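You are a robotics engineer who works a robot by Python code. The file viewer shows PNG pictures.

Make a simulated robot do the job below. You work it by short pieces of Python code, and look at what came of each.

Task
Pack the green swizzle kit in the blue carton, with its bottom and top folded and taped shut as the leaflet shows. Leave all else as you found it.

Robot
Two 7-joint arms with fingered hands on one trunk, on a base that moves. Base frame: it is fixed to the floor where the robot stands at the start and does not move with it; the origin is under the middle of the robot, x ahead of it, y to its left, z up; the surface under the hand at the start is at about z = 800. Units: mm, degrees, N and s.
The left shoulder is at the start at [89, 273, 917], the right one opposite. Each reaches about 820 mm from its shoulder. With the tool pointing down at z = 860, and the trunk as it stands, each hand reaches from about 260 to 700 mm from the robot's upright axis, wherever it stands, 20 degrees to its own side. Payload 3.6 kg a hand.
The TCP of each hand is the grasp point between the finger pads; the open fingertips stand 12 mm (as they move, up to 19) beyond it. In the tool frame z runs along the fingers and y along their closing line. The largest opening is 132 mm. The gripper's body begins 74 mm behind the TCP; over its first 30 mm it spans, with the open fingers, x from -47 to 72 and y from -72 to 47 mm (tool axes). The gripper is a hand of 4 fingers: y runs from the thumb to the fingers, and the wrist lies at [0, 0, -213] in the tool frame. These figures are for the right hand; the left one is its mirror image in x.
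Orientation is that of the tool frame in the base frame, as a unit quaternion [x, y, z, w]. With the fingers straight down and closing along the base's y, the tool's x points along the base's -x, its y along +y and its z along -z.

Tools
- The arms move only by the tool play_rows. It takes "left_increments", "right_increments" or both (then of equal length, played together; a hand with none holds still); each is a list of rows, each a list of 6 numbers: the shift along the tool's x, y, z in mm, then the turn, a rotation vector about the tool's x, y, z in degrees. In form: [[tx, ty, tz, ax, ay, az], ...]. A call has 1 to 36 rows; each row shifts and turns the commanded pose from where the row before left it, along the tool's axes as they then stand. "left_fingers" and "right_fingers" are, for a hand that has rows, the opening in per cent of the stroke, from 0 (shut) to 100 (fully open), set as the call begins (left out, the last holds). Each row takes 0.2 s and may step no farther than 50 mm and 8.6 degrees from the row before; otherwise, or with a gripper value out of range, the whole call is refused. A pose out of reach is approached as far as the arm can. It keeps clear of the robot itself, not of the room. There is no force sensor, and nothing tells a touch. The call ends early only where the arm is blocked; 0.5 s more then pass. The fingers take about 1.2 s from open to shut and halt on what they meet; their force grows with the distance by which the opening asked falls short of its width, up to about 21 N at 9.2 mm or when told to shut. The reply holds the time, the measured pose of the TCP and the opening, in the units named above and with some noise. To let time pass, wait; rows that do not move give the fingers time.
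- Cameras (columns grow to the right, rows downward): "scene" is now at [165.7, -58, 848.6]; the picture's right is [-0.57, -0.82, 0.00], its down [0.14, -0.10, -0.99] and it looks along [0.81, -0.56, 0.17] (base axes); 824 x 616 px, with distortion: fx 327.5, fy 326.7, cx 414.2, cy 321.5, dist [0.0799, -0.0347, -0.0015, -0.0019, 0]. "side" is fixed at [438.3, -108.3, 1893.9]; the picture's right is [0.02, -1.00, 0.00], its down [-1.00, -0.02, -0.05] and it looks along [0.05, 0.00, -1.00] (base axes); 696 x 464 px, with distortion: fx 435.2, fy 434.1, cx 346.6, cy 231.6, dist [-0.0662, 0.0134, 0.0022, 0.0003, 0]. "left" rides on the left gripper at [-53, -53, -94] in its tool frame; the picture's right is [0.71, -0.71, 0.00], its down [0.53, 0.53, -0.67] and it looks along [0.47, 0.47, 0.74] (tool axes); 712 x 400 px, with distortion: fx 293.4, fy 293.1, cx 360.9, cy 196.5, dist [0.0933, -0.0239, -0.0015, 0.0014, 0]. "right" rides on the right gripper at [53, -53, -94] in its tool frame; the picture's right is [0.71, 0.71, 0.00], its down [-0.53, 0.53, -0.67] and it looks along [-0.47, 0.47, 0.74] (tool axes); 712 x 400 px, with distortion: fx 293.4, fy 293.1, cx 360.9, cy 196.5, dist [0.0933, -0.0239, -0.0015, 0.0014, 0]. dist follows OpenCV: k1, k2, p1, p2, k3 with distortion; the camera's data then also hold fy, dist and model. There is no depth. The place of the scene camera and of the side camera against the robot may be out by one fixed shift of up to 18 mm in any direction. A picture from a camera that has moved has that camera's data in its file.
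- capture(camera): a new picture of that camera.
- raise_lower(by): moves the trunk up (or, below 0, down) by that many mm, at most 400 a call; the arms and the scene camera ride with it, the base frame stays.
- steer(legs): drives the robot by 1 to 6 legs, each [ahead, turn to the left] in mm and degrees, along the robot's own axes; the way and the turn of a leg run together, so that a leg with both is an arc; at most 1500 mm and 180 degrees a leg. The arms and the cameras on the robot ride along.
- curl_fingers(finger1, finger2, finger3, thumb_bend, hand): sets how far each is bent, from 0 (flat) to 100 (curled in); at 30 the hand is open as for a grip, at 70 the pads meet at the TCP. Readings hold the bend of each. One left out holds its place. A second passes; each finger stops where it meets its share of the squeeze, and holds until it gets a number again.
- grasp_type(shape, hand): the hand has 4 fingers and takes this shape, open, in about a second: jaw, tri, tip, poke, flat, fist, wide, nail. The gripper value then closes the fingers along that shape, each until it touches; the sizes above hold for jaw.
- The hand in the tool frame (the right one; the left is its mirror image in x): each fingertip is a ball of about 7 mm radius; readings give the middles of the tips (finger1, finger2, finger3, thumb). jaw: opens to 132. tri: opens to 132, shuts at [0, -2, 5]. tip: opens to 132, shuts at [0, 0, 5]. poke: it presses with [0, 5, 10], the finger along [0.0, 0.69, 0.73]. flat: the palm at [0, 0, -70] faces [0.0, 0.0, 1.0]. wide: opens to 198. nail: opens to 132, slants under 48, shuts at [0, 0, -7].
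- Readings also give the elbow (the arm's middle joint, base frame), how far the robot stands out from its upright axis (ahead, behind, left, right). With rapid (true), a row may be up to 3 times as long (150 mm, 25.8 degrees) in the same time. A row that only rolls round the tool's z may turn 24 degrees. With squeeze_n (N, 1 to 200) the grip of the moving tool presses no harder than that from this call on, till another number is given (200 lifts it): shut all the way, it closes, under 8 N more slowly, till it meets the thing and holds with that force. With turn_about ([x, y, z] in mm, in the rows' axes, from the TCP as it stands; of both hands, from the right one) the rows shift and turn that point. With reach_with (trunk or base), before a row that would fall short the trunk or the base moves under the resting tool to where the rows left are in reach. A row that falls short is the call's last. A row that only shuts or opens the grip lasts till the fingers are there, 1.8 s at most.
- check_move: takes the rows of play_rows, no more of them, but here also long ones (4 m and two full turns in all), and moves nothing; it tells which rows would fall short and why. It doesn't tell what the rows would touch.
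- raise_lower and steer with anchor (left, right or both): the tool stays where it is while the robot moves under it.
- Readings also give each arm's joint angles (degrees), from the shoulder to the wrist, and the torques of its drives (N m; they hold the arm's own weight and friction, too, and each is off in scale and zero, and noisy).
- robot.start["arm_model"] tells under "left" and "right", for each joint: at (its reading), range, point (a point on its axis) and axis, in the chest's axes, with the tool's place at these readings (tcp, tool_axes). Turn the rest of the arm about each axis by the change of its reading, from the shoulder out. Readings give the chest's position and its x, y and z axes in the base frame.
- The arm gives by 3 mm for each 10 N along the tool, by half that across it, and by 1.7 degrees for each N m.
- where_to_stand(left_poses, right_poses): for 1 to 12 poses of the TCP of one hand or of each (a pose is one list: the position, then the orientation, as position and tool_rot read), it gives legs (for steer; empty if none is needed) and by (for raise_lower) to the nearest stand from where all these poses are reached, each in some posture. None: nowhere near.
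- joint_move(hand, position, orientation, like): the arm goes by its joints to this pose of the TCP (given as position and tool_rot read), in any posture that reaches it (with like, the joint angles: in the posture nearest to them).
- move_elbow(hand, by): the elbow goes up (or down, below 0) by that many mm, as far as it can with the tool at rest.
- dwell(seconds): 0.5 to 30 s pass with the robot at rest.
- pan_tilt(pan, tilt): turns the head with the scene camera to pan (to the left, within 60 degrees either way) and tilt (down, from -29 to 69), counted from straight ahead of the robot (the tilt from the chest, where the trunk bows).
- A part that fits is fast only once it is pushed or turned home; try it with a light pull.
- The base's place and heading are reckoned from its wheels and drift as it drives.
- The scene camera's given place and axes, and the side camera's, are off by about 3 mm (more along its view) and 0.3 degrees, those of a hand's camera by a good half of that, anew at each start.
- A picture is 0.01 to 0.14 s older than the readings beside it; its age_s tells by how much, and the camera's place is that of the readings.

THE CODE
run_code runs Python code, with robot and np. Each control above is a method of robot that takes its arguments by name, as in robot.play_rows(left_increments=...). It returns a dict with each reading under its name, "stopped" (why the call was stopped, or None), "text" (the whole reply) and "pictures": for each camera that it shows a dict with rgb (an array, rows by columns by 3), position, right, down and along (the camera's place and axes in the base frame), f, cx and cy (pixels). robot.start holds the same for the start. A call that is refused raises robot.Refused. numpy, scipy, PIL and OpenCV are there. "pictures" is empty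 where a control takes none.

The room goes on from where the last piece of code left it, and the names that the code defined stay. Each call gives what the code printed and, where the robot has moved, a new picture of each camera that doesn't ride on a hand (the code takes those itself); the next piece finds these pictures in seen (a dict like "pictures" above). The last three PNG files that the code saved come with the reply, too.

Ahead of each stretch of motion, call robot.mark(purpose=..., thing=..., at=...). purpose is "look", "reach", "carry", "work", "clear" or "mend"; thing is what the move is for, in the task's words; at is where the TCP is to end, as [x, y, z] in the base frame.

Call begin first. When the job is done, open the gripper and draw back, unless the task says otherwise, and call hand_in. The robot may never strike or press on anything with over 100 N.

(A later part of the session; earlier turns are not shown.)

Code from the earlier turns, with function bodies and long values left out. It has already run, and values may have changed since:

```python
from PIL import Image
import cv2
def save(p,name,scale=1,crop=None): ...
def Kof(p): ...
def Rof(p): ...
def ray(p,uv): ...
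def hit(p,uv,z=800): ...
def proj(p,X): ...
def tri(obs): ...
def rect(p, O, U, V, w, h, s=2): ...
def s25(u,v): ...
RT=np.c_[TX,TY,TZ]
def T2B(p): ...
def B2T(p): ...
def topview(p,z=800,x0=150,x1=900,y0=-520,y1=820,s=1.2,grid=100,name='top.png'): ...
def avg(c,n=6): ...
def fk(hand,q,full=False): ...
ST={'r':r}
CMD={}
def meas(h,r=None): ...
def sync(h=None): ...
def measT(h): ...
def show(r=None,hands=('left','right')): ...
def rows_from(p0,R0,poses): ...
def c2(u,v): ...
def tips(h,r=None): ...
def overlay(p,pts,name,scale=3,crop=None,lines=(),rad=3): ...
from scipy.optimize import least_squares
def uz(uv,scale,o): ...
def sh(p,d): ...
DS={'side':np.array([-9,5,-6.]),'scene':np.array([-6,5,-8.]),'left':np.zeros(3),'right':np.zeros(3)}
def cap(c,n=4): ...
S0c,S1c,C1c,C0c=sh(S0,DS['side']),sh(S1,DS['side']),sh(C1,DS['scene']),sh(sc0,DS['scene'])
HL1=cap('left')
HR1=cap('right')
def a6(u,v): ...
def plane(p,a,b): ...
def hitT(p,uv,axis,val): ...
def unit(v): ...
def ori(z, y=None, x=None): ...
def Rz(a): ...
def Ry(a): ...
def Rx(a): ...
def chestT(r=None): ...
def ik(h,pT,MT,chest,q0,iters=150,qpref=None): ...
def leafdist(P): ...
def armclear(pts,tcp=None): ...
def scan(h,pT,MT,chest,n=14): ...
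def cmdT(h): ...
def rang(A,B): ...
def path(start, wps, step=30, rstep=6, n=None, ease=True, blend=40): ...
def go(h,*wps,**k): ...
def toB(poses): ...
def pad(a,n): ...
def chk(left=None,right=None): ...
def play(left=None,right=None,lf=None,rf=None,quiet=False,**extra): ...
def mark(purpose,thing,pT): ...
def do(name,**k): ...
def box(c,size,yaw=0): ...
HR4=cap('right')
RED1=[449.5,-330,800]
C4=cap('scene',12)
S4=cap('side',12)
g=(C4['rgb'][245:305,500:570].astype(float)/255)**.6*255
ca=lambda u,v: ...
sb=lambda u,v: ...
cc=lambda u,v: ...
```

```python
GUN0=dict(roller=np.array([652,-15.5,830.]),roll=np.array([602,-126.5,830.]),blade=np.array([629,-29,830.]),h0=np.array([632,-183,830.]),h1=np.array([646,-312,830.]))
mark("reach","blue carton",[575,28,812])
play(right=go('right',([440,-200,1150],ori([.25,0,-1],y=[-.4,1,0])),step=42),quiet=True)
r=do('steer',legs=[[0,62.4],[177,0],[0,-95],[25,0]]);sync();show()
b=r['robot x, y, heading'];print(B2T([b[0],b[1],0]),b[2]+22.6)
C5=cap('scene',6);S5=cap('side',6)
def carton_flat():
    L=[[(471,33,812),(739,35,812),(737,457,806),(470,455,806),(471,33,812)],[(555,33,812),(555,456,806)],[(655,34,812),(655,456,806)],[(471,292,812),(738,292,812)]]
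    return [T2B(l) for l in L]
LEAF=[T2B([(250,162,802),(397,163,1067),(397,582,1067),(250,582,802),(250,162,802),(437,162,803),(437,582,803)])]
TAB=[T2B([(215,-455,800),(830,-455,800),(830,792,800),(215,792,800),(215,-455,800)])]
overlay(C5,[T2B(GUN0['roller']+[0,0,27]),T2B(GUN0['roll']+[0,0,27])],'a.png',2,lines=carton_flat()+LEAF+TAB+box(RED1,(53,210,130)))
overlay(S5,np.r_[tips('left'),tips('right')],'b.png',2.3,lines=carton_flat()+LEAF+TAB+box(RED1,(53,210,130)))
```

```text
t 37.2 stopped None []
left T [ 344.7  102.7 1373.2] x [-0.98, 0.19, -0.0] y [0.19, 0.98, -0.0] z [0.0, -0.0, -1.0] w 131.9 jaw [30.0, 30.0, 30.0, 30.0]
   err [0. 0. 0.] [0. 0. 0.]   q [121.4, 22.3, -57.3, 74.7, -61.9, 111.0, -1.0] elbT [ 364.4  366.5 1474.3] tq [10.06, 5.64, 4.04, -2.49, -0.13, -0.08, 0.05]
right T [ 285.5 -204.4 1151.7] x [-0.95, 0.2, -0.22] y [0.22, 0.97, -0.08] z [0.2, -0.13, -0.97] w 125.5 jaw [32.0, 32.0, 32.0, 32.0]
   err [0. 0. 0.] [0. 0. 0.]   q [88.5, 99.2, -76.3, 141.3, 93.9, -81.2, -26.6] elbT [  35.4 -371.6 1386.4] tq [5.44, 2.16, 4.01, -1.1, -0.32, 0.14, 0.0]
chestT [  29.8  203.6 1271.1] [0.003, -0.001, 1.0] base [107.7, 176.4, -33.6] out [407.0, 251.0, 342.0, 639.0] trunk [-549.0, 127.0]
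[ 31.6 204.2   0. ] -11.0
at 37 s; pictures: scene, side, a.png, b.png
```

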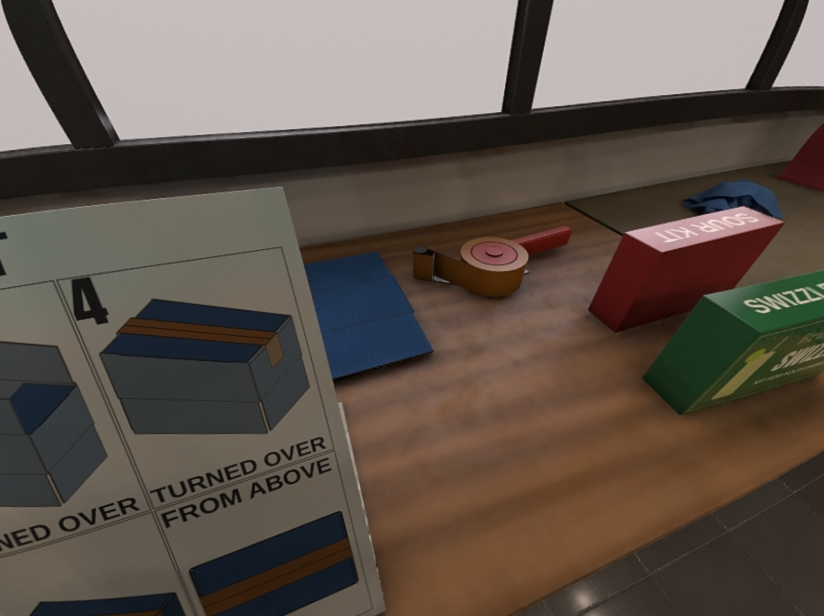

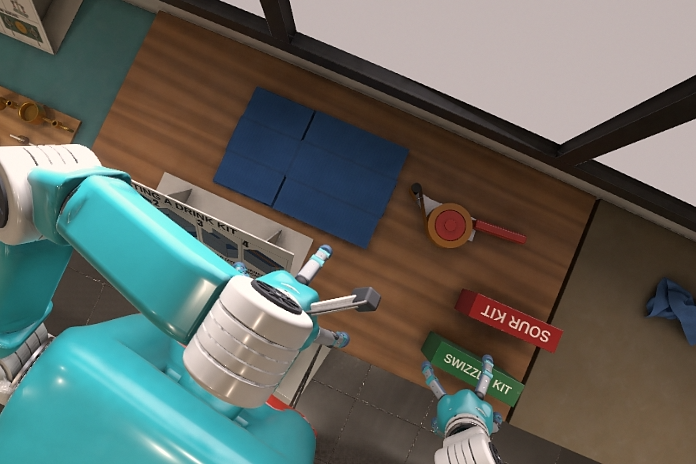

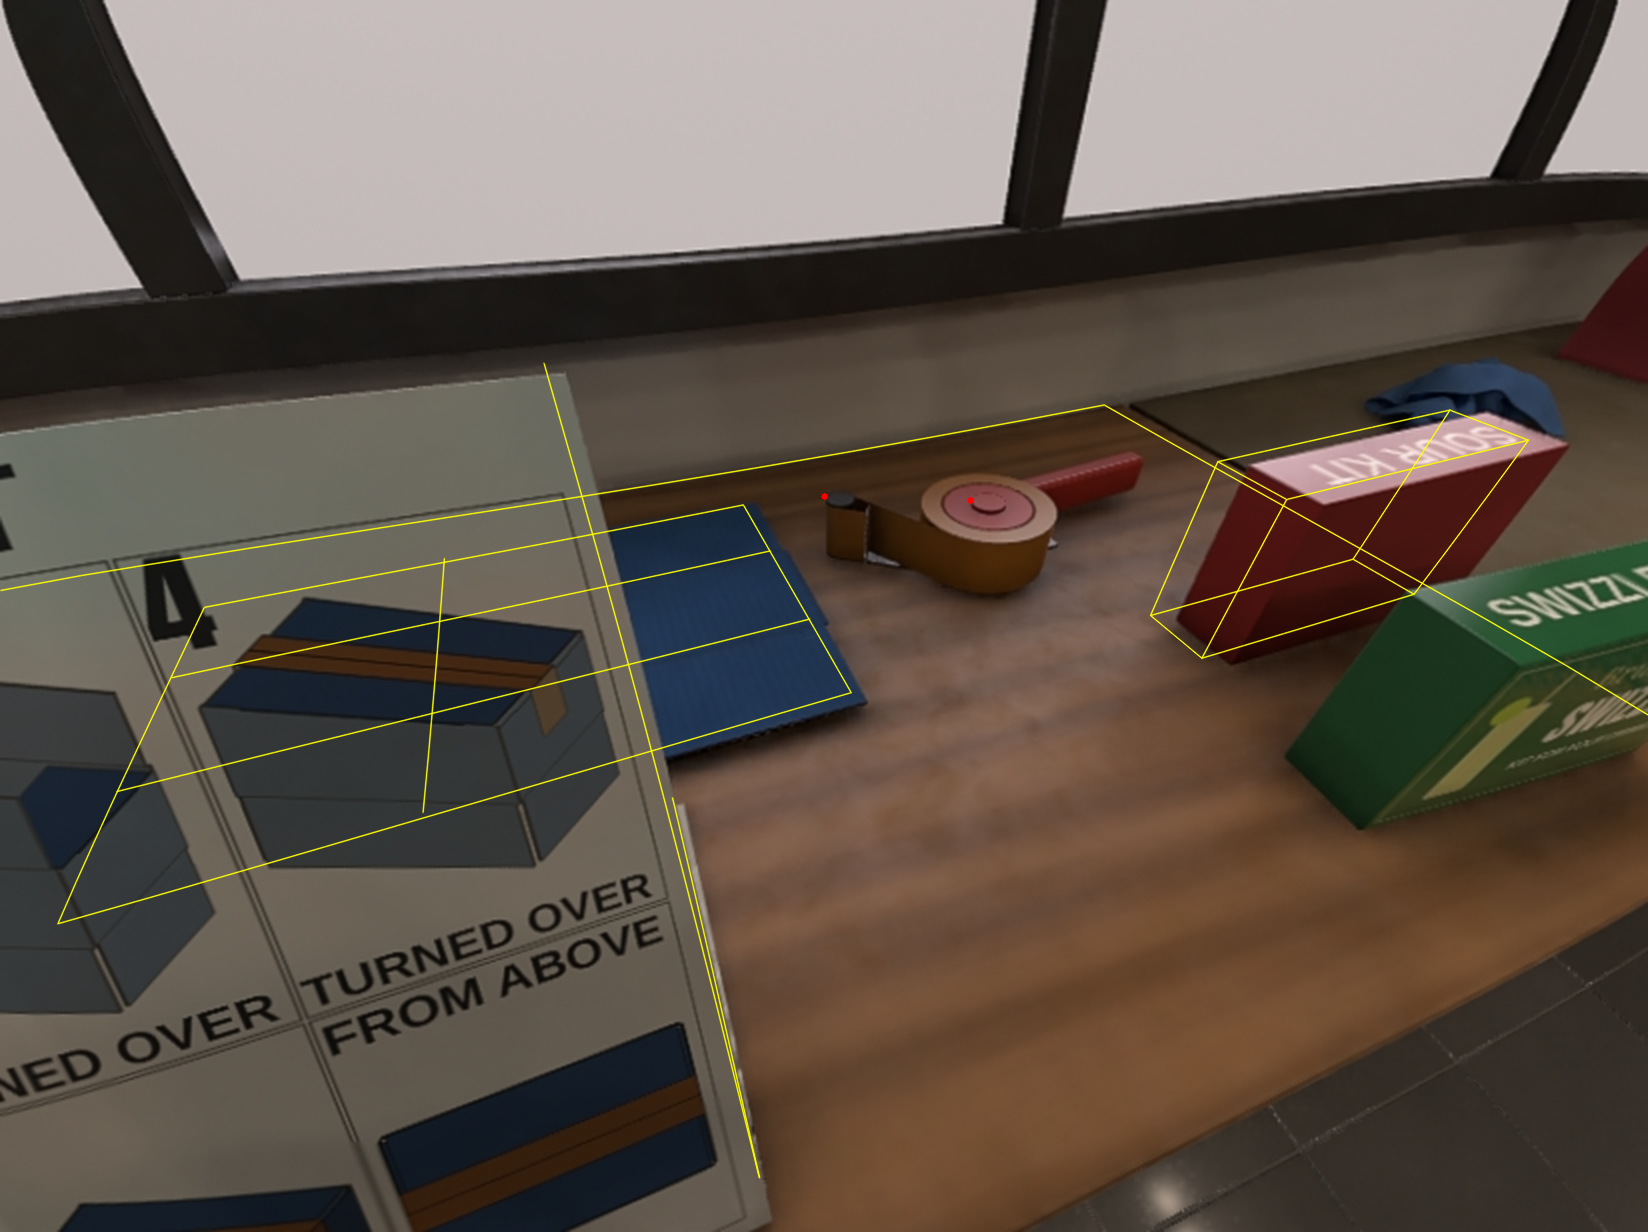

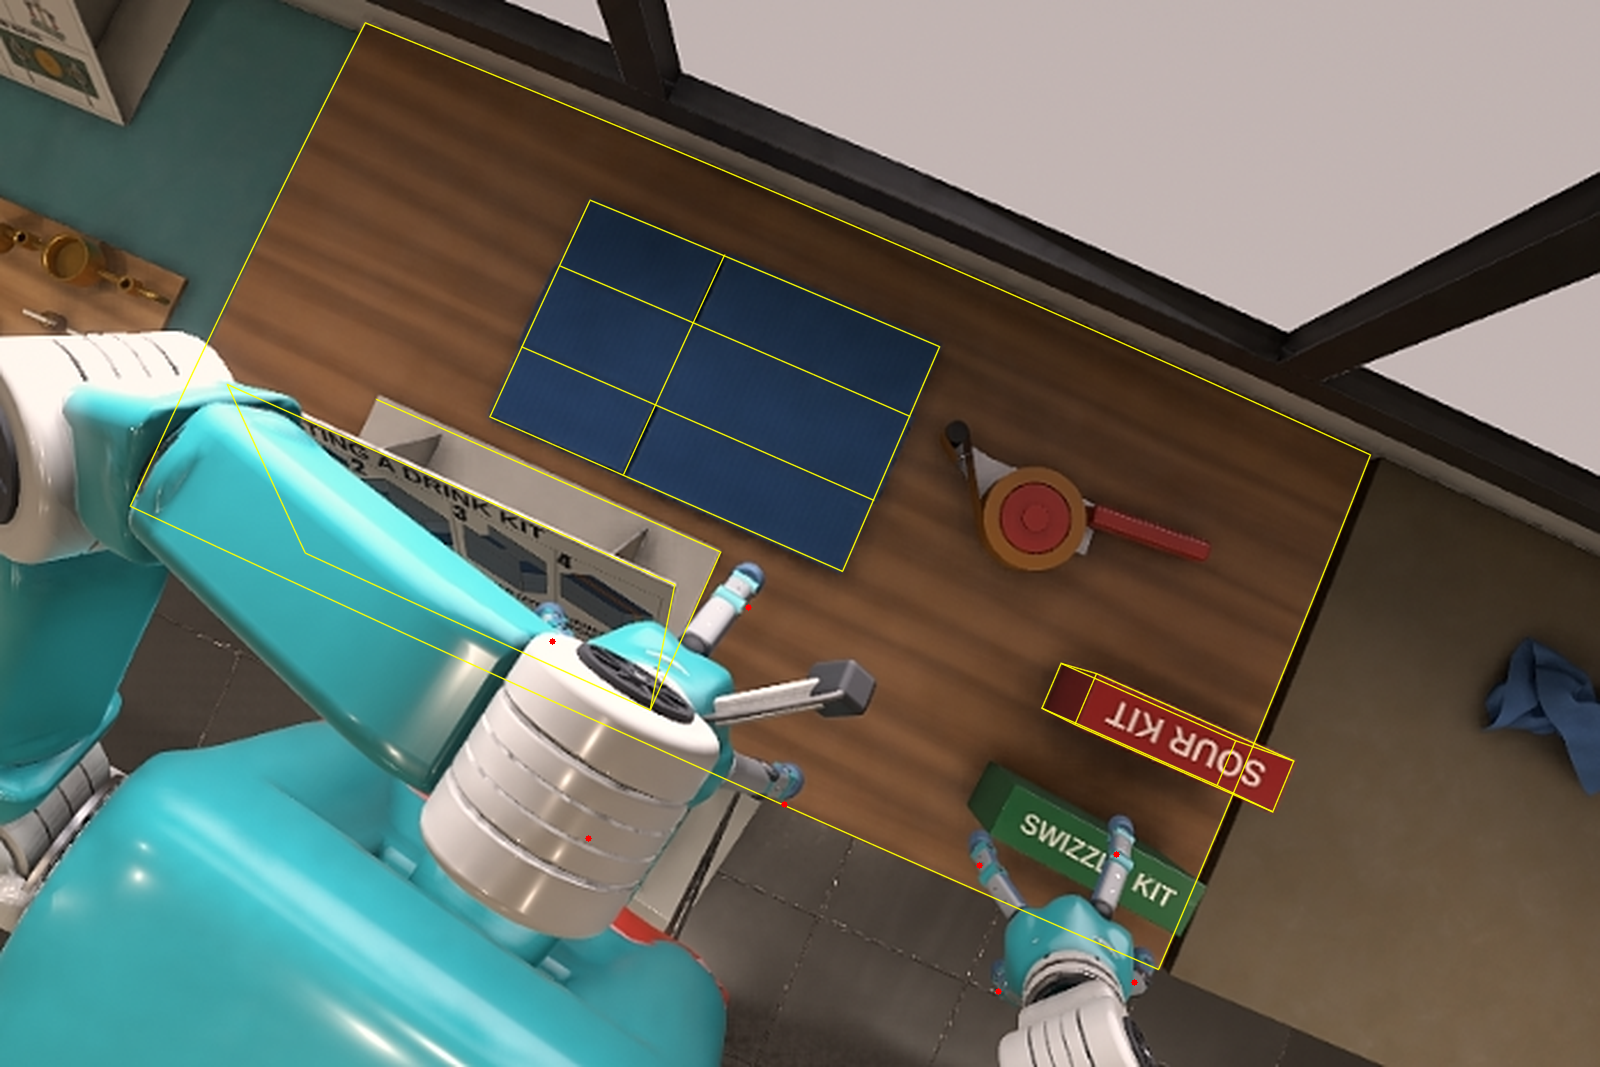

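```python
RT0=RT.copy();OT=np.zeros(3)
def T2B(p): return np.array(p,float)@RT.T+OT
def B2T(p): return (np.array(p,float)-OT)@RT
def camT(p):
    q=dict(p);q['position']=B2T(p['position'])
    for k in ('right','down','along'): q[k]=np.array(p[k])@RT
    return q
SIDE_T=camT(S5)
# from now on all pictures carry their pose in the table frame
OLD={k:camT(v) for k,v in dict(S0=S0c,S4=S4,C1=C1c,C4=C4,C0=C0c,HR1=HR1).items()}
DSrot=[0.]
def capB(c,n=4):
    p=avg(c,n)
    if c=='scene': p=sh(p,Rz(DSrot[0]*ST['r']['robot x, y, heading'][2])@DS['scene'])
    return p
def cap(c,n=4):
    if c=='side':
        p=dict(SIDE_T);p['rgb']=avg(c,n)['rgb'];return p
    return camT(capB(c,n))
def tipsB(h,r=None):
    r=r or ST['r'];p,R=meas(h,r);return p+R.apply(np.array(r[h+'_fingertips']))
def tips(h,r=None): return B2T(tipsB(h,r))
def hitT(p,uv,axis,val):
    d=ray(p,uv);o=p['position'];t=(val-o[axis])/d[:,axis];r=o+d*t[:,None];return r[0] if len(r)==1 else r
def box(c,size,yaw=0):
    l,w,h=size;R=Rz(yaw);q=np.array([np.array(c)+R@np.array([sx*l/2,sy*w/2,0]) for sx,sy in [(1,1),(1,-1),(-1,-1),(-1,1),(1,1)]])
    t=q+[0,0,h];return [q,t]+[np.array([a,b]) for a,b in zip(q[:4],t[:4])]
def topview(p,z=800,x0=150,x1=900,y0=-520,y1=820,s=1.2,grid=100,name='top.png'):
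    im=rect(p,[x1,y1,z],[0,-1,0],[-1,0,0],y1-y0,x1-x0,s).copy()
    if grid:
        for X in range(int(np.ceil(x0/grid))*grid,int(x1),grid):
            v=int((x1-X)*s);cv2.line(im,(0,v),(im.shape[1],v),(255,255,0),1);cv2.putText(im,str(X),(2,v-2),0,.45,(255,255,255),1)
        for Y in range(int(np.ceil(y0/grid))*grid,int(y1),grid):
            u=int((y1-Y)*s);cv2.line(im,(u,0),(u,im.shape[0]),(255,255,0),1);cv2.putText(im,str(Y),(u+2,12),0,.45,(255,255,255),1)
    if name: Image.fromarray(im).save(name)
    return im
def show(r=None,hands=('left','right')):
    r=r or ST['r']
    print('t',r['time'],'stopped',r['stopped'], [l for l in r['text'].split('\n') if ('short' in l or 'block' in l)])
    for h in hands:
        p,R=meas(h,r);M=RT.T@R.as_matrix()
        print(h,'T',B2T(p),'x',np.round(M[:,0],2).tolist(),'y',np.round(M[:,1],2).tolist(),'z',np.round(M[:,2],2).tolist(),'w',r[h+'_width'],r[h+'_shape'],r[h+'_bend'])
        q=r[h+'_joint angles'];c,Cm=chestT(r);pts=fk(h,q,True)[2]@Cm.T+c
        print('   err',(p-CMD[h][0])@RT,np.degrees((R*CMD[h][1].inv()).as_rotvec())@RT,'q',q,'elb',B2T(r[h+'_elbow']),'leaf',round(armclear(pts,B2T(p))),'tq',r[h+'_joint torques'])
    b=r['robot x, y, heading']
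    print('chest',B2T(r['chest position']),'heading',round(b[2]-np.degrees(np.arctan2(RT[1,0],RT[0,0])),1))
LEAF=[[(250,162,802),(397,163,1067),(397,582,1067),(250,582,802),(250,162,802),(437,162,803),(437,582,803)]]
TAB=[[(215,-455,800),(830,-455,800),(830,792,800),(215,792,800),(215,-455,800)]]
FLAT=[[(471,33,812),(739,35,812),(737,457,806),(470,455,806),(471,33,812)],[(555,33,812),(555,456,806)],[(655,34,812),(655,456,806)],[(471,292,812),(738,292,812)]]
LM={'hub':(602,-126.5,856),'roller':(652,-15,857),'cnr':(471,34,812),'cfr':(739,35,812),'redFLb':(476,-225,800),'redNLb':(423,-225,800),'redNLt':(423,-225,930),'redFLt':(476,-225,930),'redNRt':(423,-435,930),'redFRt':(476,-435,930),'grFLb':(348.3,-196.7,800),'grNLb':(295,-193,800),'grFLt':(348.3,-196.7,930),'grNLt':(295,-193,930),'leafTR':(396.5,163.5,1066)}
o5={'hub':(989,508),'roller':(842,499),'cnr':(866,701),'cfr':(757,504),'redFLb':(1177,620),'redNLb':(1232,665),'redNLt':(1322,505),'redFLt':(1250,467),'redNRt':(1568,444),'redFRt':(1485,413),'grFLb':(1286,757),'grNLb':(1361,829),'grFLt':(1414,594),'grNLt':(1521,667),'leafTR':(566,374)}
def register(obs,apply=True):
    # obs: (picture with pose in the wheel frame, table point, pixel) or ('side', point in the wheel frame, pixel)
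    def res(x):
        R=Rz(x[2]);O=np.array([x[0],x[1],0])
        return np.concatenate([(proj(SIDE_T,(np.array(X)-O)@R)[0] if isinstance(p,str) else proj(p,R@np.array(X,float)+O)[0])-uv for p,X,uv in obs])
    s=least_squares(res,[OT[0],OT[1],np.degrees(np.arctan2(RT[1,0],RT[0,0]))]);print('reg',np.round(s.x,2).tolist(),'rms',np.sqrt(np.mean(s.fun**2)).round(2),s.fun)
    if apply: globals()['RT']=Rz(s.x[2]);globals()['OT']=np.array([s.x[0],s.x[1],0])
    return s.x
raw5=sh(C5,-DS['scene'])
for k in (0,1):
    p=sh(raw5,Rz(k*-33.6)@DS['scene']);register([(p,LM[n],c2(*uv)) for n,uv in o5.items()],False)
save(S5,'a.png',6,(225,235,375,365));save(S5,'b.png',8,(405,340,520,450))
```

```text
reg [-11.62, 4.05, -23.57] rms 1.64 [ 0.5 -0.7 -0.2  0.7  1.   0.   1.3  2.  -1.4  2.3 -2.2  2.2 -0.8  2.2 -1.   1.2 -0.2  3.2  0.4  2.6 -0.7  0.7 -0.8  1.2 -2.9 -0.5 -0.6 -0.9  4.   1. ]
reg [-7.85, 6.54, -23.57] rms 1.64 [ 0.5 -0.7 -0.2  0.7  1.   0.   1.3  2.  -1.4  2.3 -2.2  2.2 -0.8  2.2 -1.   1.2 -0.2  3.2  0.4  2.6 -0.7  0.7 -0.8  1.2 -2.9 -0.5 -0.6 -0.9  4.   1. ]
at 37 s; pictures: a.png, b.png
```

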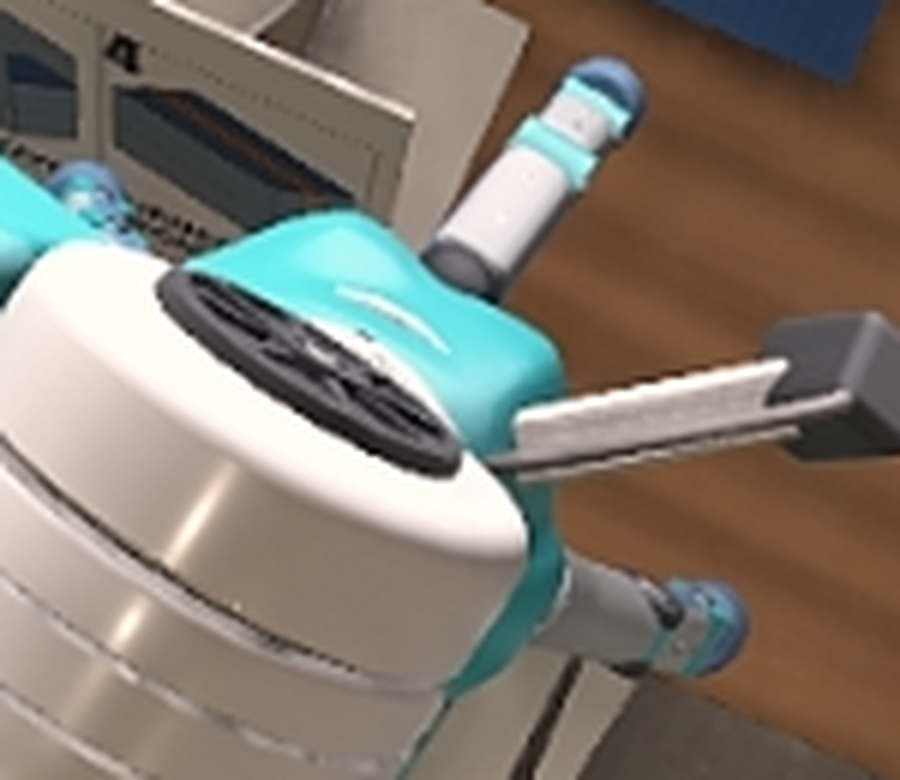

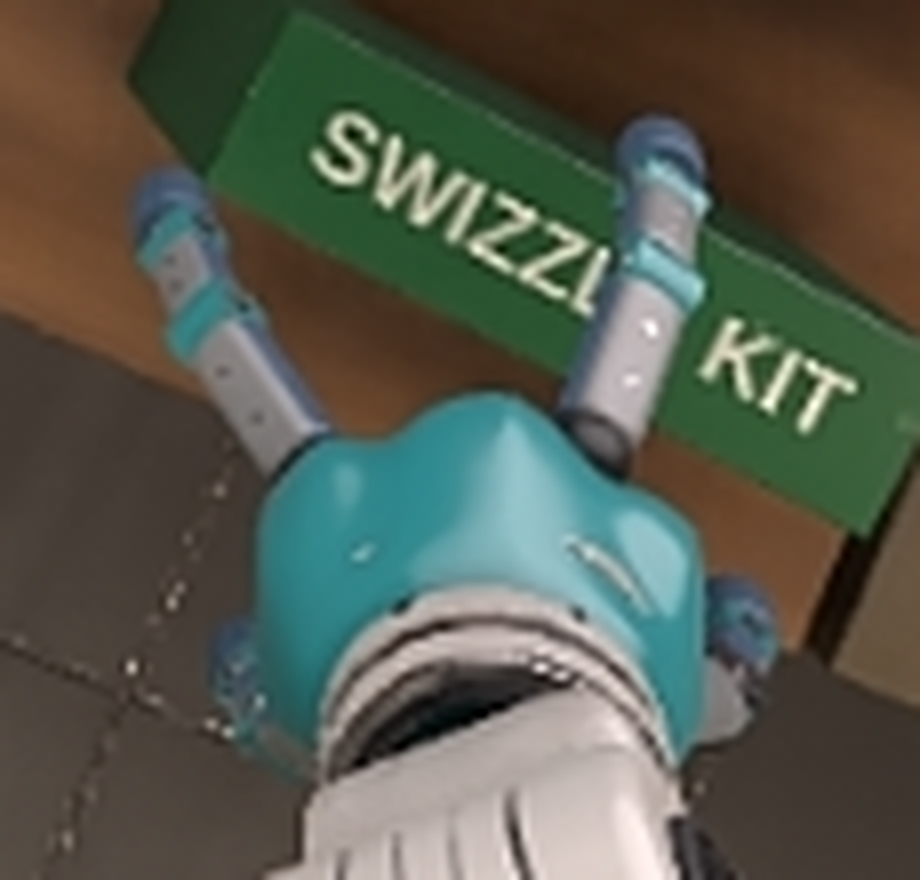

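```python
def tipvis(h,r=None):
    # visual middles of the open fingertips (a little outward and back of the read points)
    r=r or ST['r'];p,R=meas(h,r);t=np.array(r[h+'_fingertips'],float)
    t[:,:2]*=(1+2.5/np.linalg.norm(t[:,:2],axis=1))[:,None];t[:,2]-=4
    return p+R.apply(t)
L,R_=tipvis('left'),tipvis('right')
A6=lambda u,v:uz((u,v),6,(225,235));B8=lambda u,v:uz((u,v),8,(405,340))
os_=[('side',L[0],A6(603,100)),('side',L[3],A6(703,626)),('side',L[1],A6(86,203)),('side',R_[2],B8(660,160)),('side',R_[1],B8(172,212)),('side',R_[3],B8(735,622)),('side',R_[0],B8(247,660))]
register(os_,False)
HR5=capB('right');HL5=capB('left')
save(HR5,'a.png',2);save(HL5,'b.png',2)
```

```text
reg [-11.83, 7.02, -23.72] rms 0.89 [ 0.1 -0.8  1.5  0.7 -2.3 -0.8  0.6  0.  -0.3  0.1  0.5  0.2  0.2  1. ]
at 37 s; pictures: a.png, b.png
```

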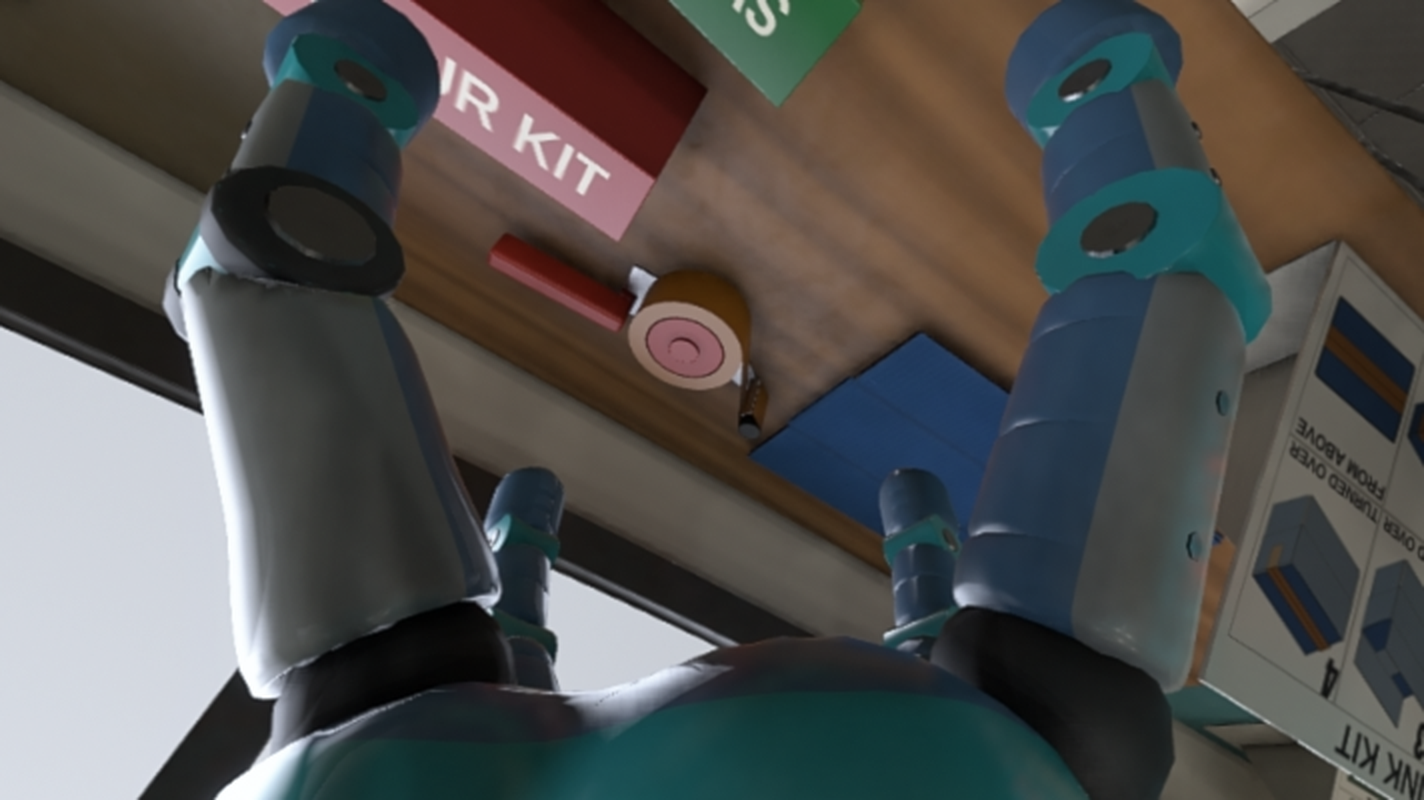

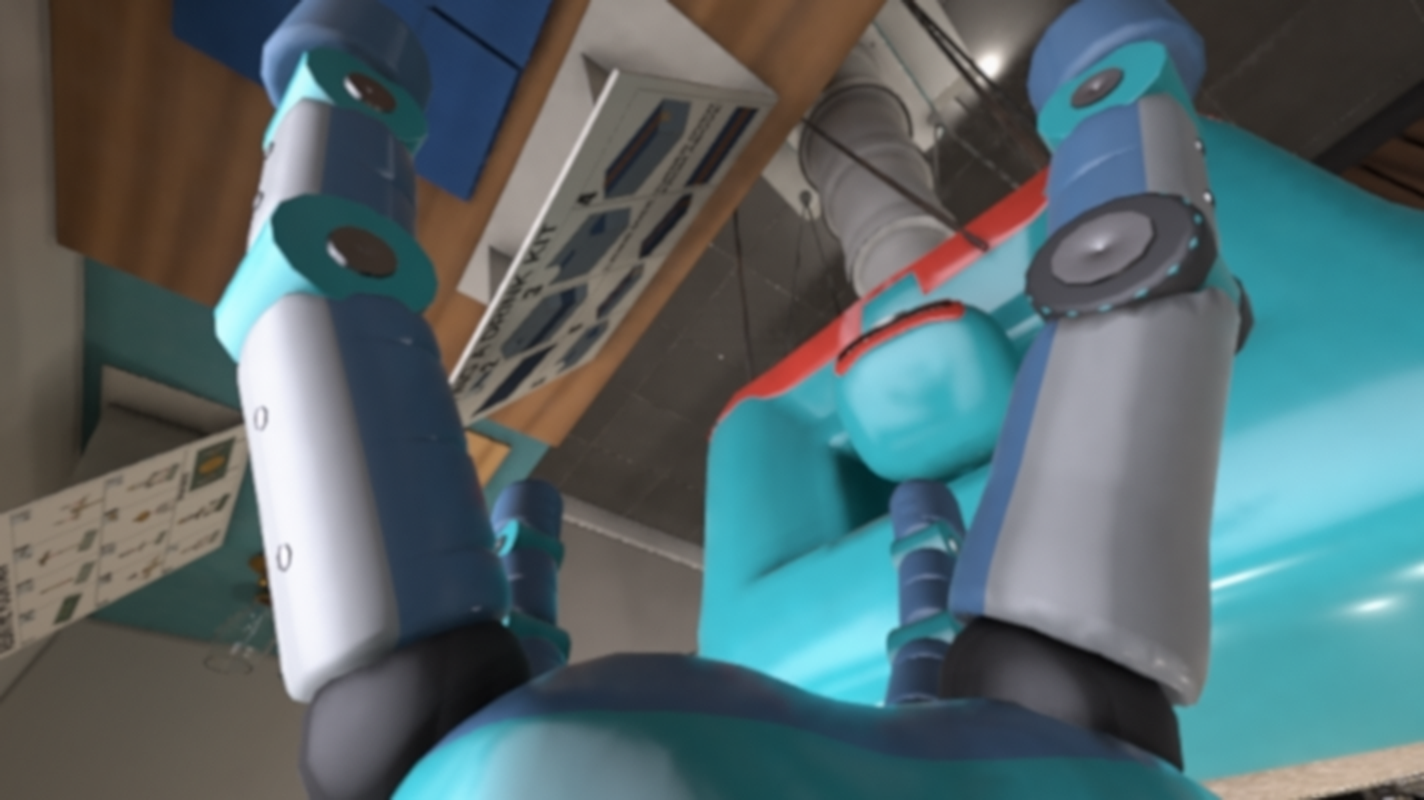

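```python
LM.update({'cnl':(470,455,806),'cfl':(737,457,806),'footFR':(437,162.5,804),'slotn':(555,292.5,812)})
oh=[(HR5,LM[n],c2(*uv)) for n,uv in {'hub':(685,346),'roller':(749,431),'cnr':(921,333),'cfr':(749,455),'redNLb':(708,91),'redNLt':(657,180),'redFLt':(618,241),'grFLt':(779,106),'leafTR':(1199,682)}.items()]
ol=[(HL5,LM[n],c2(*uv)) for n,uv in {'cnl':(467,199),'cfl':(173,33),'leafTR':(615,71),'slotn':(430,8)}.items()]
register(oh,False);register(ol,False)
register(oh+ol+os_+[(sh(raw5,DS['scene']),LM[n],c2(*uv)) for n,uv in o5.items()][:8])
s=least_squares(lambda d:np.concatenate([proj(camT(sh(raw5,d)),LM[n])[0]-c2(*uv) for n,uv in o5.items()]),DS['scene']);print('scene shift now',s.x,s.fun)
show()
```

```text
reg [-11.18, 9.15, -24.13] rms 0.9 [-1.3  1.6 -0.4  0.5 -1.   0.2 -0.8 -0.4  1.4 -0.8  0.6  0.3  1.   0.3 -1.6 -0.8  0.8  0.7]
reg [-11.74, 8.39, -23.7] rms 0.4 [-0.1  0.2  0.5  0.1  0.1  0.3 -0.6 -0.7]
reg [-12.13, 6.42, -23.7] rms 1.32 [-0.9  2.4  0.2  1.  -0.7  0.4  0.1  0.1  0.9  0.5  0.   1.7  0.8  1.5 -2.8  0.5  1.8  0.6  0.  -0.5  0.3 -1.1  0.5 -1.5 -0.5 -2.  -0.3 -1.   1.1  0.4 -2.7
 -1.1  0.3 -0.1 -0.6 -0.1  0.1  0.  -0.2  0.9  0.7 -0.2 -0.1  1.2  0.8  0.9  1.4  2.3 -1.   3.2 -1.7  3.3  0.   3.1 -0.4  2. ]
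scene shift now [-7.1  5.3 -9.9] [ 0.5 -1.5 -0.4 -0.1  0.4 -0.6  1.1  1.2 -1.1  1.9 -1.9  1.8 -0.1  1.2 -0.5  0.3  1.3  2.4  1.8  1.8 -0.3  0.5 -0.2  1.2 -2.  -1.3  0.6 -1.5  0.7 -2.4]
t 37.2 stopped None []
left T [ 356.4  108.3 1373.2] x [-0.99, 0.17, -0.0] y [0.17, 0.99, -0.0] z [0.0, -0.0, -1.0] w 131.9 jaw [30.0, 30.0, 30.0, 30.0]
   err [0. 0. 0.] [0. 0. 0.] q [121.4, 22.3, -57.3, 74.7, -61.9, 111.0, -1.0] elb [ 371.   372.4 1474.3] leaf 349 tq [10.06, 5.64, 4.04, -2.49, -0.13, -0.08, 0.05]
right T [ 303.  -199.9 1151.7] x [-0.96, 0.18, -0.22] y [0.2, 0.98, -0.08] z [0.2, -0.13, -0.97] w 125.5 jaw [32.0, 32.0, 32.0, 32.0]
   err [0. 0. 0.] [0. 0. 0.] q [88.5, 99.2, -76.3, 141.3, 93.9, -81.2, -26.6] elb [  56.3 -371.9 1386.4] leaf 400 tq [5.44, 2.16, 4.01, -1.1, -0.32, 0.14, 0.0]
chest [  39.5  203.1 1271.1] heading -9.9
at 37 s; pictures: none, as the robot has not moved
```

```python
DS['scene']=np.array([-6.5,5.2,-9.])
ML=ori([0,0,-1],y=[-1,-1,0])
MR=ori([.45,.36,-.82],y=[.3,1,0])
pl=go('left',([520,380,1260],ori([0,0,-1],y=[-1,.1,0])),([605,520,1120],ML),([605,520,1000],ML),step=40,rstep=8)
pr=go('right',([520,0,1050],MR),([600,55,915],MR),n=len(pl))
print(len(pl));chk(left=pl,right=pr)
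mark("reach","blue carton",[605,520,1000])
play(left=pl,right=pr,lf=80,rf=30)
```

```text
23
CHECK every row is in reach
left fingertips at the last pose, as now bent (base frame): [[727.0, 307.0, 994.0], [685.0, 212.0, 994.0], [779.0, 170.0, 994.0], [821.0, 265.0, 994.0]]
right fingertips at the last pose, as now bent (base frame): [[515.0, -144.0, 883.0], [595.0, -131.0, 940.0], [613.0, -227.0, 935.0], [534.0, -240.0, 879.0]]
t 42.3 stopped None []
left T [605.9 520.  999.3] x [0.7, -0.71, 0.0] y [-0.71, -0.7, 0.0] z [0.0, -0.0, -1.0] w 102.3 jaw [38.0, 38.0, 38.0, 39.0]
   err [ 0.9  0.  -0.7] [-0.1 -0.1 -0.3] q [83.9, 69.1, -101.0, 83.7, -76.3, 65.0, 81.5] elb [ 375.4  657.8 1333.4] leaf 209 tq [12.62, 4.88, 4.36, -1.27, -0.12, 0.01, 0.06]
right T [604.   54.  912.9] x [-0.89, 0.27, -0.37] y [0.08, 0.9, 0.44] z [0.45, 0.36, -0.82] w 38.7 jaw [58.0, 58.0, 58.0, 58.0]
   err [ 4.  -1.  -2.1] [-0.2 -0.2  0. ] q [67.9, 30.8, -82.8, 73.6, 68.3, -36.4, -25.0] elb [ 302.7 -200.  1187.1] leaf 212 tq [15.03, 4.54, 5.33, 1.49, -0.17, 0.34, 0.02]
chest [  42.1  203.5 1271.9] heading -9.9
at 42 s; pictures: scene, side
```

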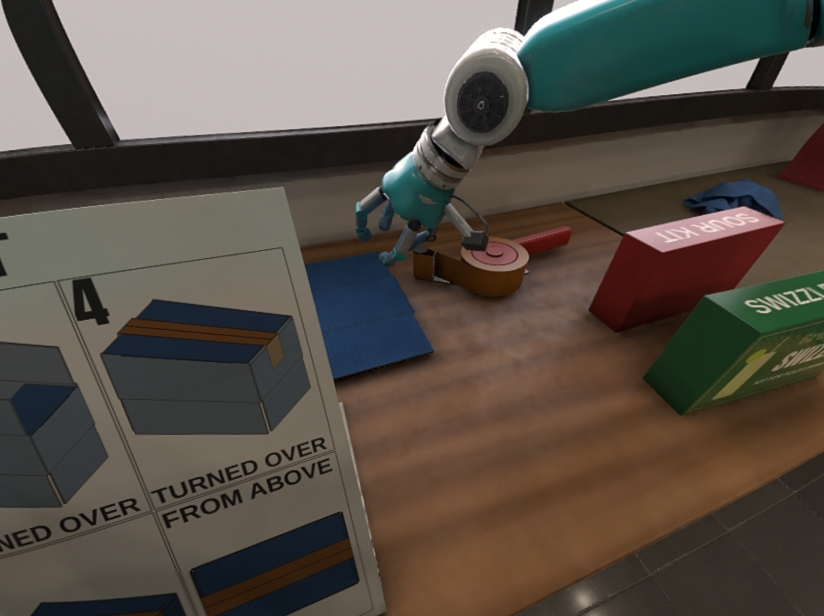

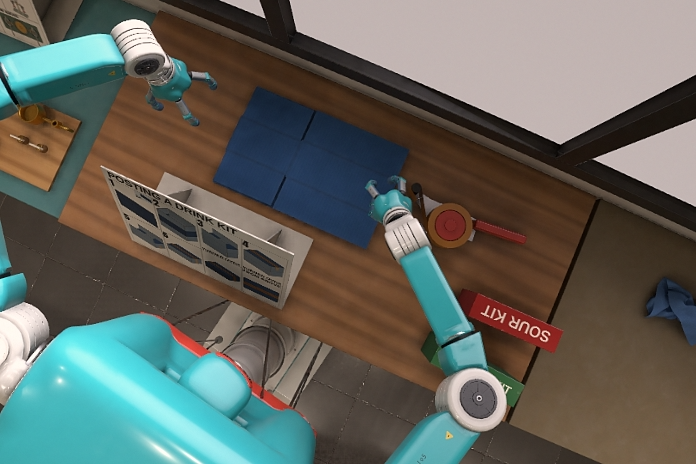

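```python
r=do('curl_fingers',hand='right',finger1=66,finger2=66,finger3=66,thumb_bend=38)
print(r['right_fingertips'])
play(left=go('left',([605,520,870],ML),step=35))
HL6=cap('left');HR6=cap('right');C6=cap('scene')
overlay(HL6,tips('left'),'a.png',2,lines=FLAT)
overlay(HR6,tips('right'),'b.png',2,lines=FLAT)
overlay(C6,tips('right'),'c.png',5,(300,120,560,370),lines=FLAT)
print(tips('right'),tips('left'))
```

```text
[[13.9, 0.7, 5.0], [-0.2, 13.8, 5.4], [-14.0, 0.2, 6.2], [0.0, -58.7, 5.8]]
t 44.8 stopped None []
left T [606.8 520.7 868.8] x [0.7, -0.71, 0.0] y [-0.71, -0.7, -0.0] z [0.0, -0.0, -1.0] w 102.3 jaw [38.0, 38.0, 38.0, 39.0]
   err [ 1.8  0.7 -1.2] [-0.  -0.1 -0.3] q [71.5, 58.0, -103.9, 71.7, -78.4, 52.3, 78.9] elb [ 397.9  626.7 1256.7] leaf 144 tq [13.56, 6.02, 3.58, -1.11, -0.12, -0.03, 0.13]
chest [  42.3  203.3 1271.4] heading -9.9
[[594.2  59.9 904.2]
 [608.   68.  914.9]
 [619.5  52.  914.9]
 [601.5   2.8 883.5]] [[565.7 562.8 862.7]
 [565.  479.6 863.7]
 [648.  479.1 863.6]
 [649.  561.4 863.6]]
at 45 s; pictures: scene, side, a.png, b.png, c.png
```

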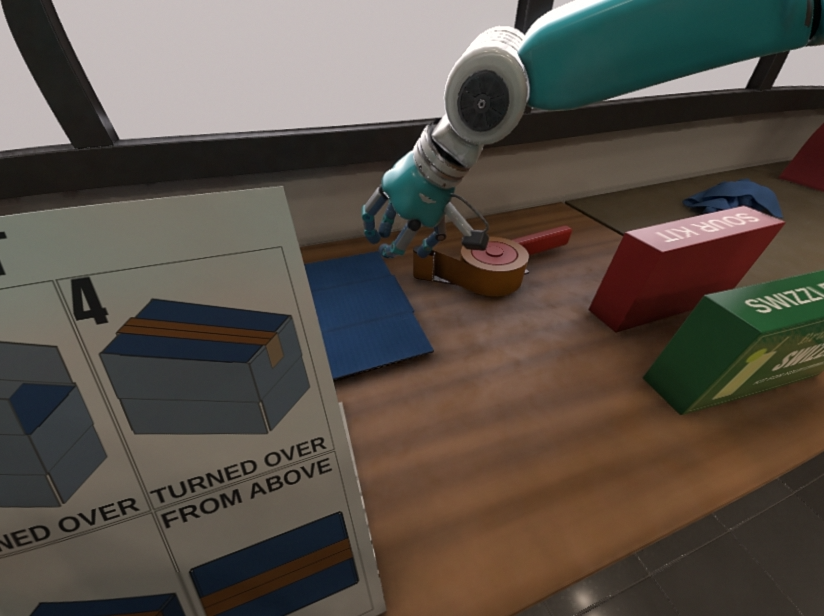

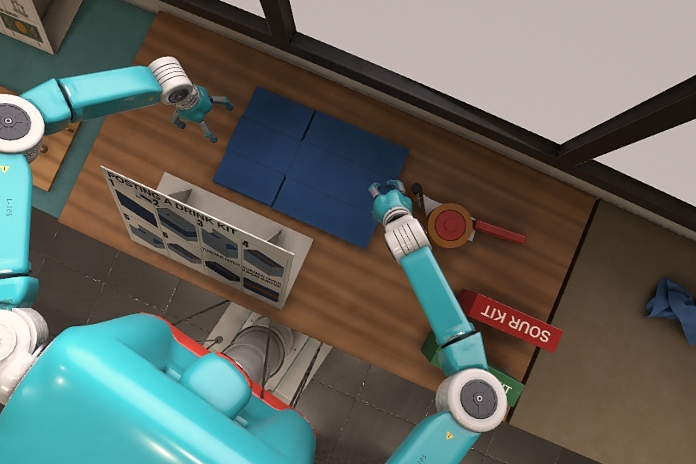

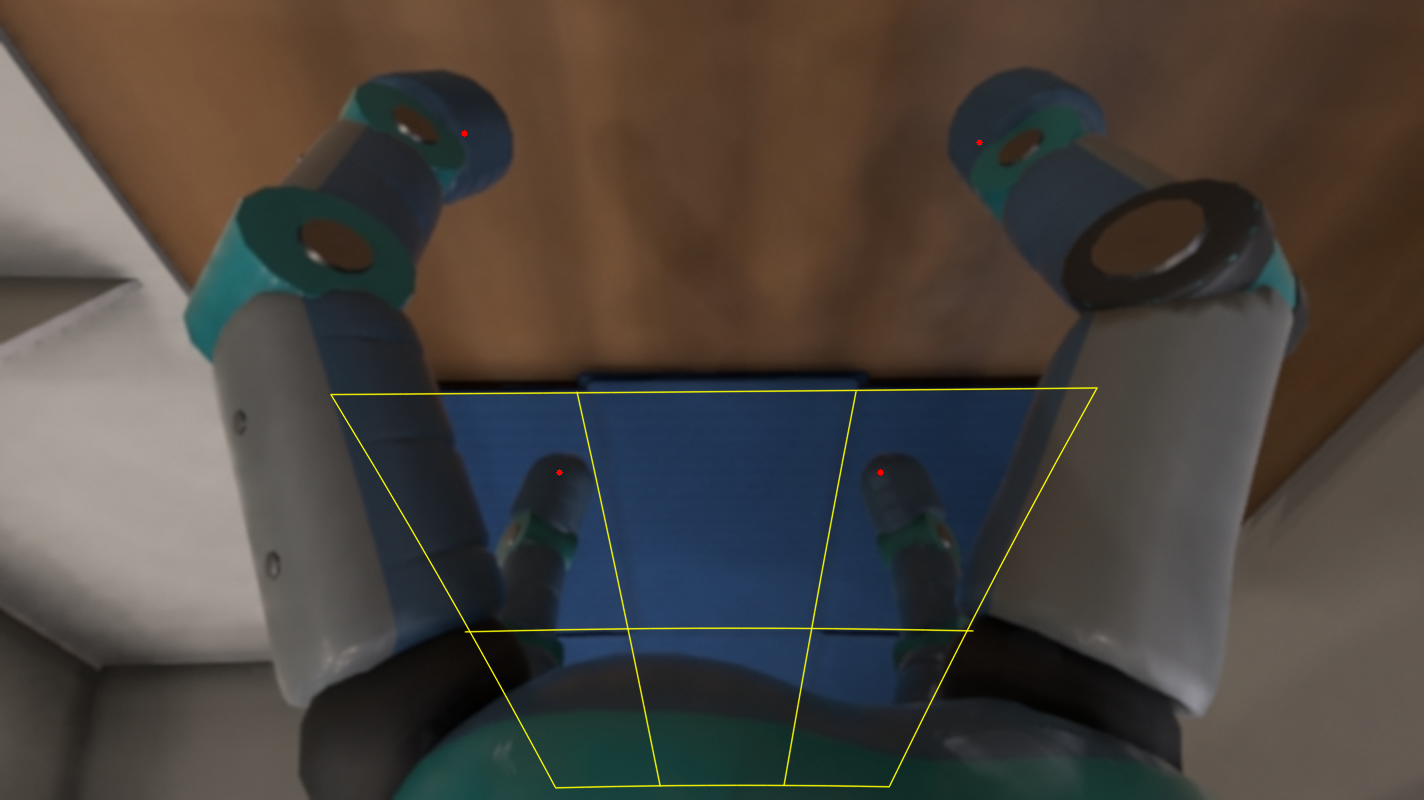

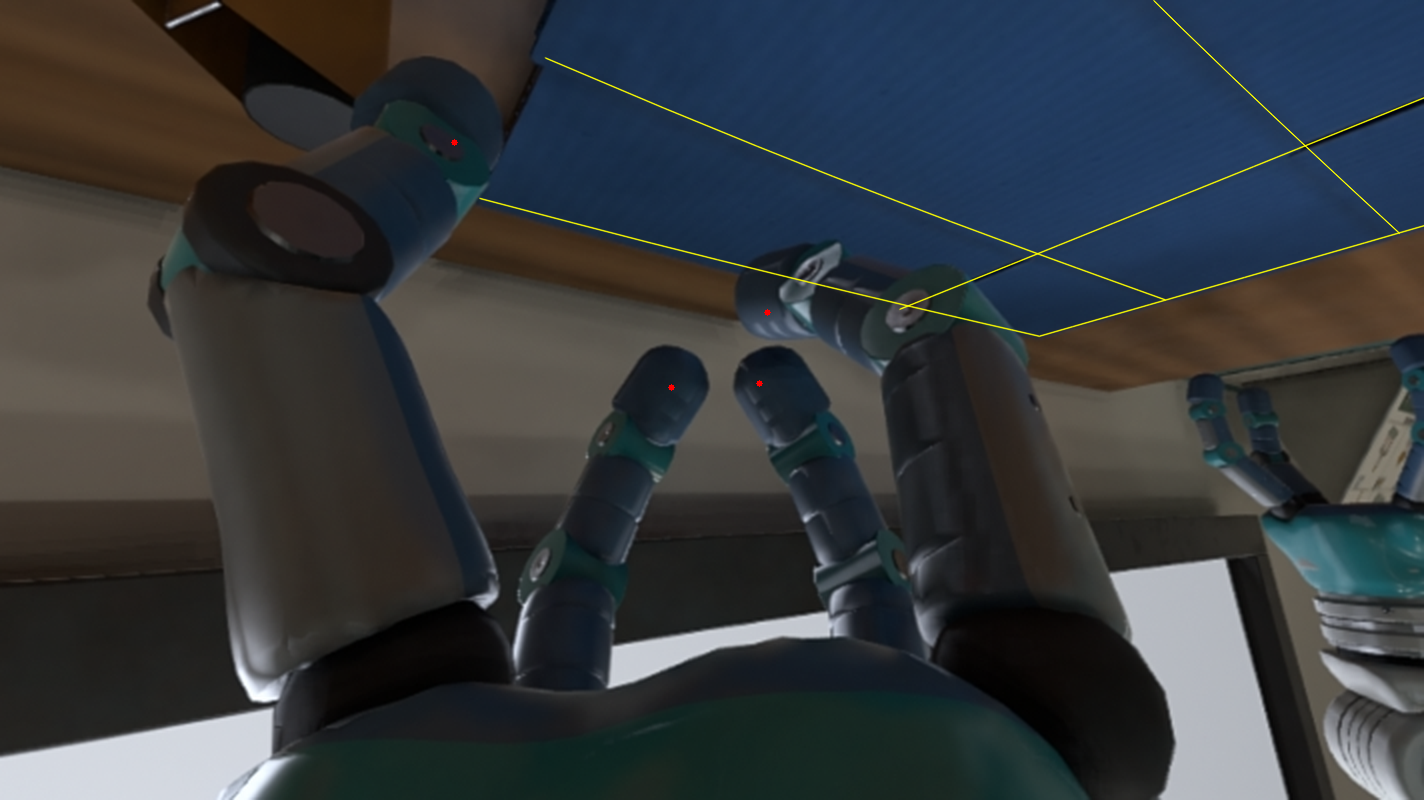

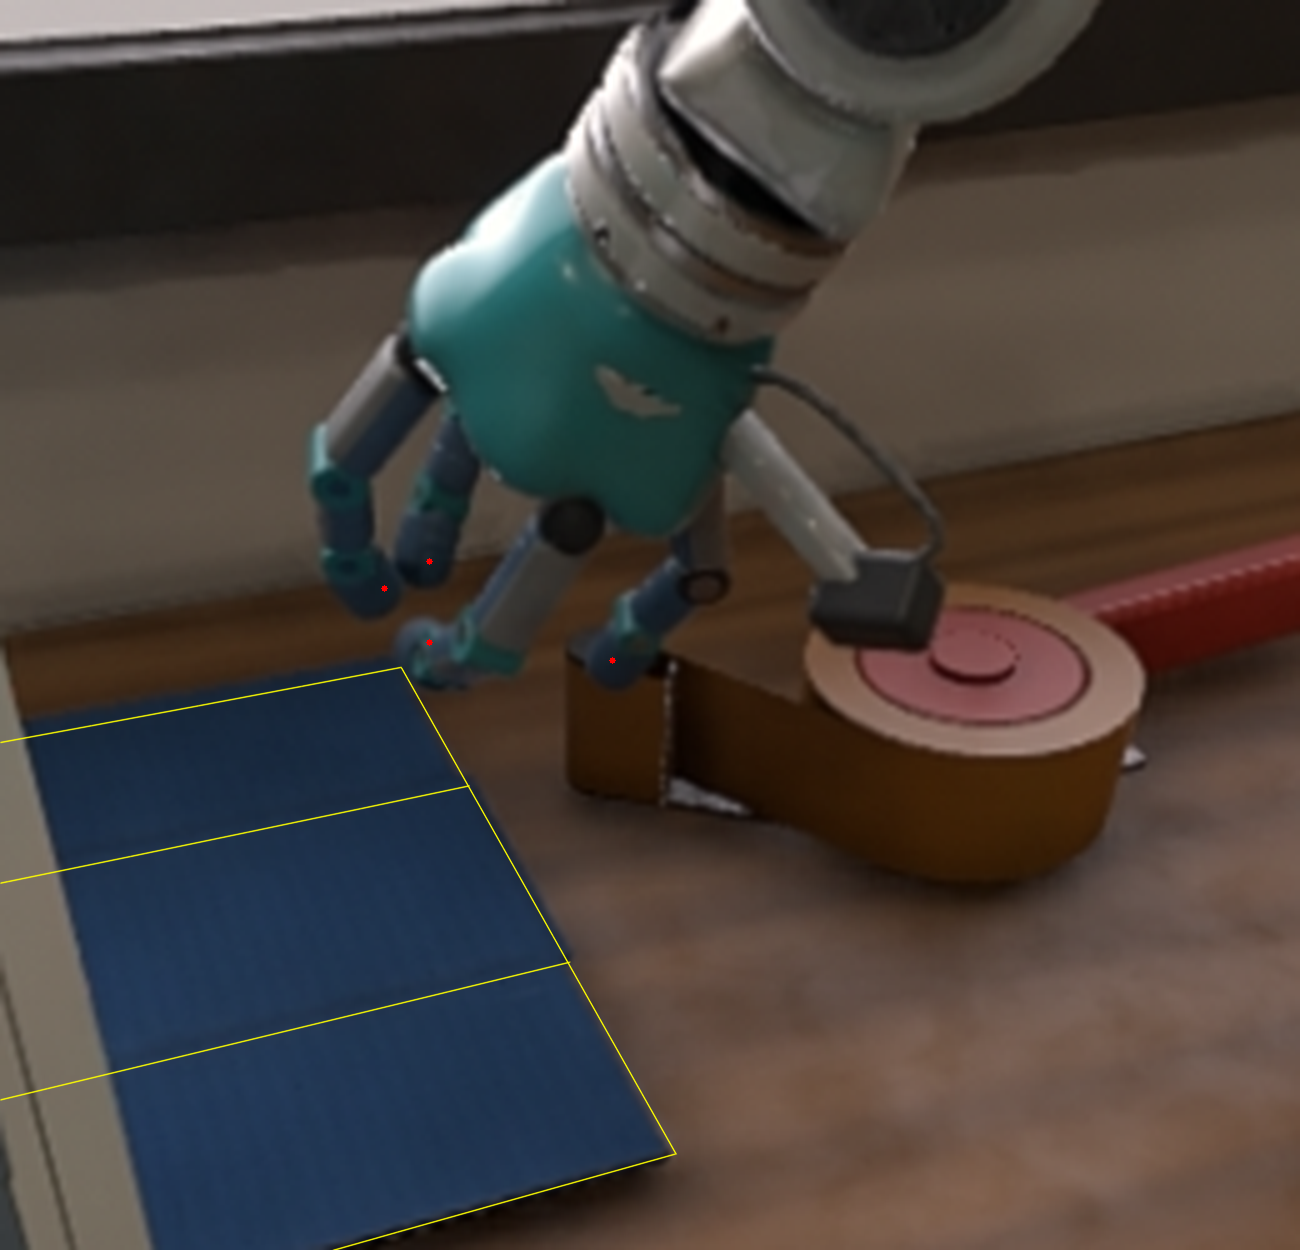

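```python
def off(h): return measT(h)[0]-cmdT(h)[0]
TH=np.array(ST['r']['right_fingertips'][3])
def rthumb(p): return np.array(p,float)-MR@TH-OFFR
OFFR=off('right');OFFL=off('left');print(OFFR,OFFL)
mark("reach","blue carton",rthumb([593,17,810]))
pl=go('left',(np.array([605,514,815])-OFFL,ML),step=12)
pr=go('right',(rthumb([593,17,840]),MR),(rthumb([593,17,811]),MR),n=len(pl)+1,blend=10)
play(left=pl,right=pr)
def look3(extra=(),crop=(300,200,520,400),s=6):
    global HL,HR,C,SD
    HL=cap('left');HR=cap('right');C=cap('scene');SD=cap('side')
    overlay(HL,tips('left'),'a.png',1.6,lines=extra)
    overlay(HR,tips('right'),'b.png',1.6,lines=extra)
    overlay(C,tips('right'),'c.png',s,crop,lines=extra)
look3()
print(tips('right'),tips('left'))
```

```text
[ 4.2 -1.2 -1.8] [ 1.8  0.7 -1.2]
t 46.9 stopped None []
left T [603.7 514.1 815.3] x [0.7, -0.71, 0.0] y [-0.71, -0.7, 0.0] z [0.0, -0.0, -1.0] w 102.3 jaw [38.0, 38.0, 38.0, 39.0]
   err [ 0.5  0.9 -0.9] [-0.1 -0.1 -0.3] q [65.8, 51.4, -103.4, 63.2, -78.4, 48.8, 76.7] elb [ 401.2  607.2 1216.4] leaf 111 tq [13.77, 6.23, 3.25, -1.24, 0.01, 0.04, 0.01]
right T [594.9  69.2 839.5] x [-0.89, 0.27, -0.37] y [0.08, 0.9, 0.44] z [0.45, 0.36, -0.82] w 45.9 fingers [66.0, 66.0, 66.0, 40.0]
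   err [ 3.5 -0.  -3.1] [-0.2 -0.2  0. ] q [62.0, 23.2, -84.4, 63.3, 65.1, -30.5, -27.4] elb [ 295.2 -172.1 1144.2] leaf 202 tq [14.21, 3.04, 4.73, 1.06, -0.05, 0.47, -0.08]
chest [  42.2  203.4 1271.4] heading -9.9
[[584.9  75.3 830.5]
 [598.7  83.4 841.2]
 [610.2  67.4 841.2]
 [592.4  18.1 809.8]] [[562.6 556.2 809.1]
 [561.9 473.  810.3]
 [644.9 472.5 810.2]
 [645.9 554.8 810. ]]
at 47 s; pictures: scene, side, a.png, b.png, c.png
```

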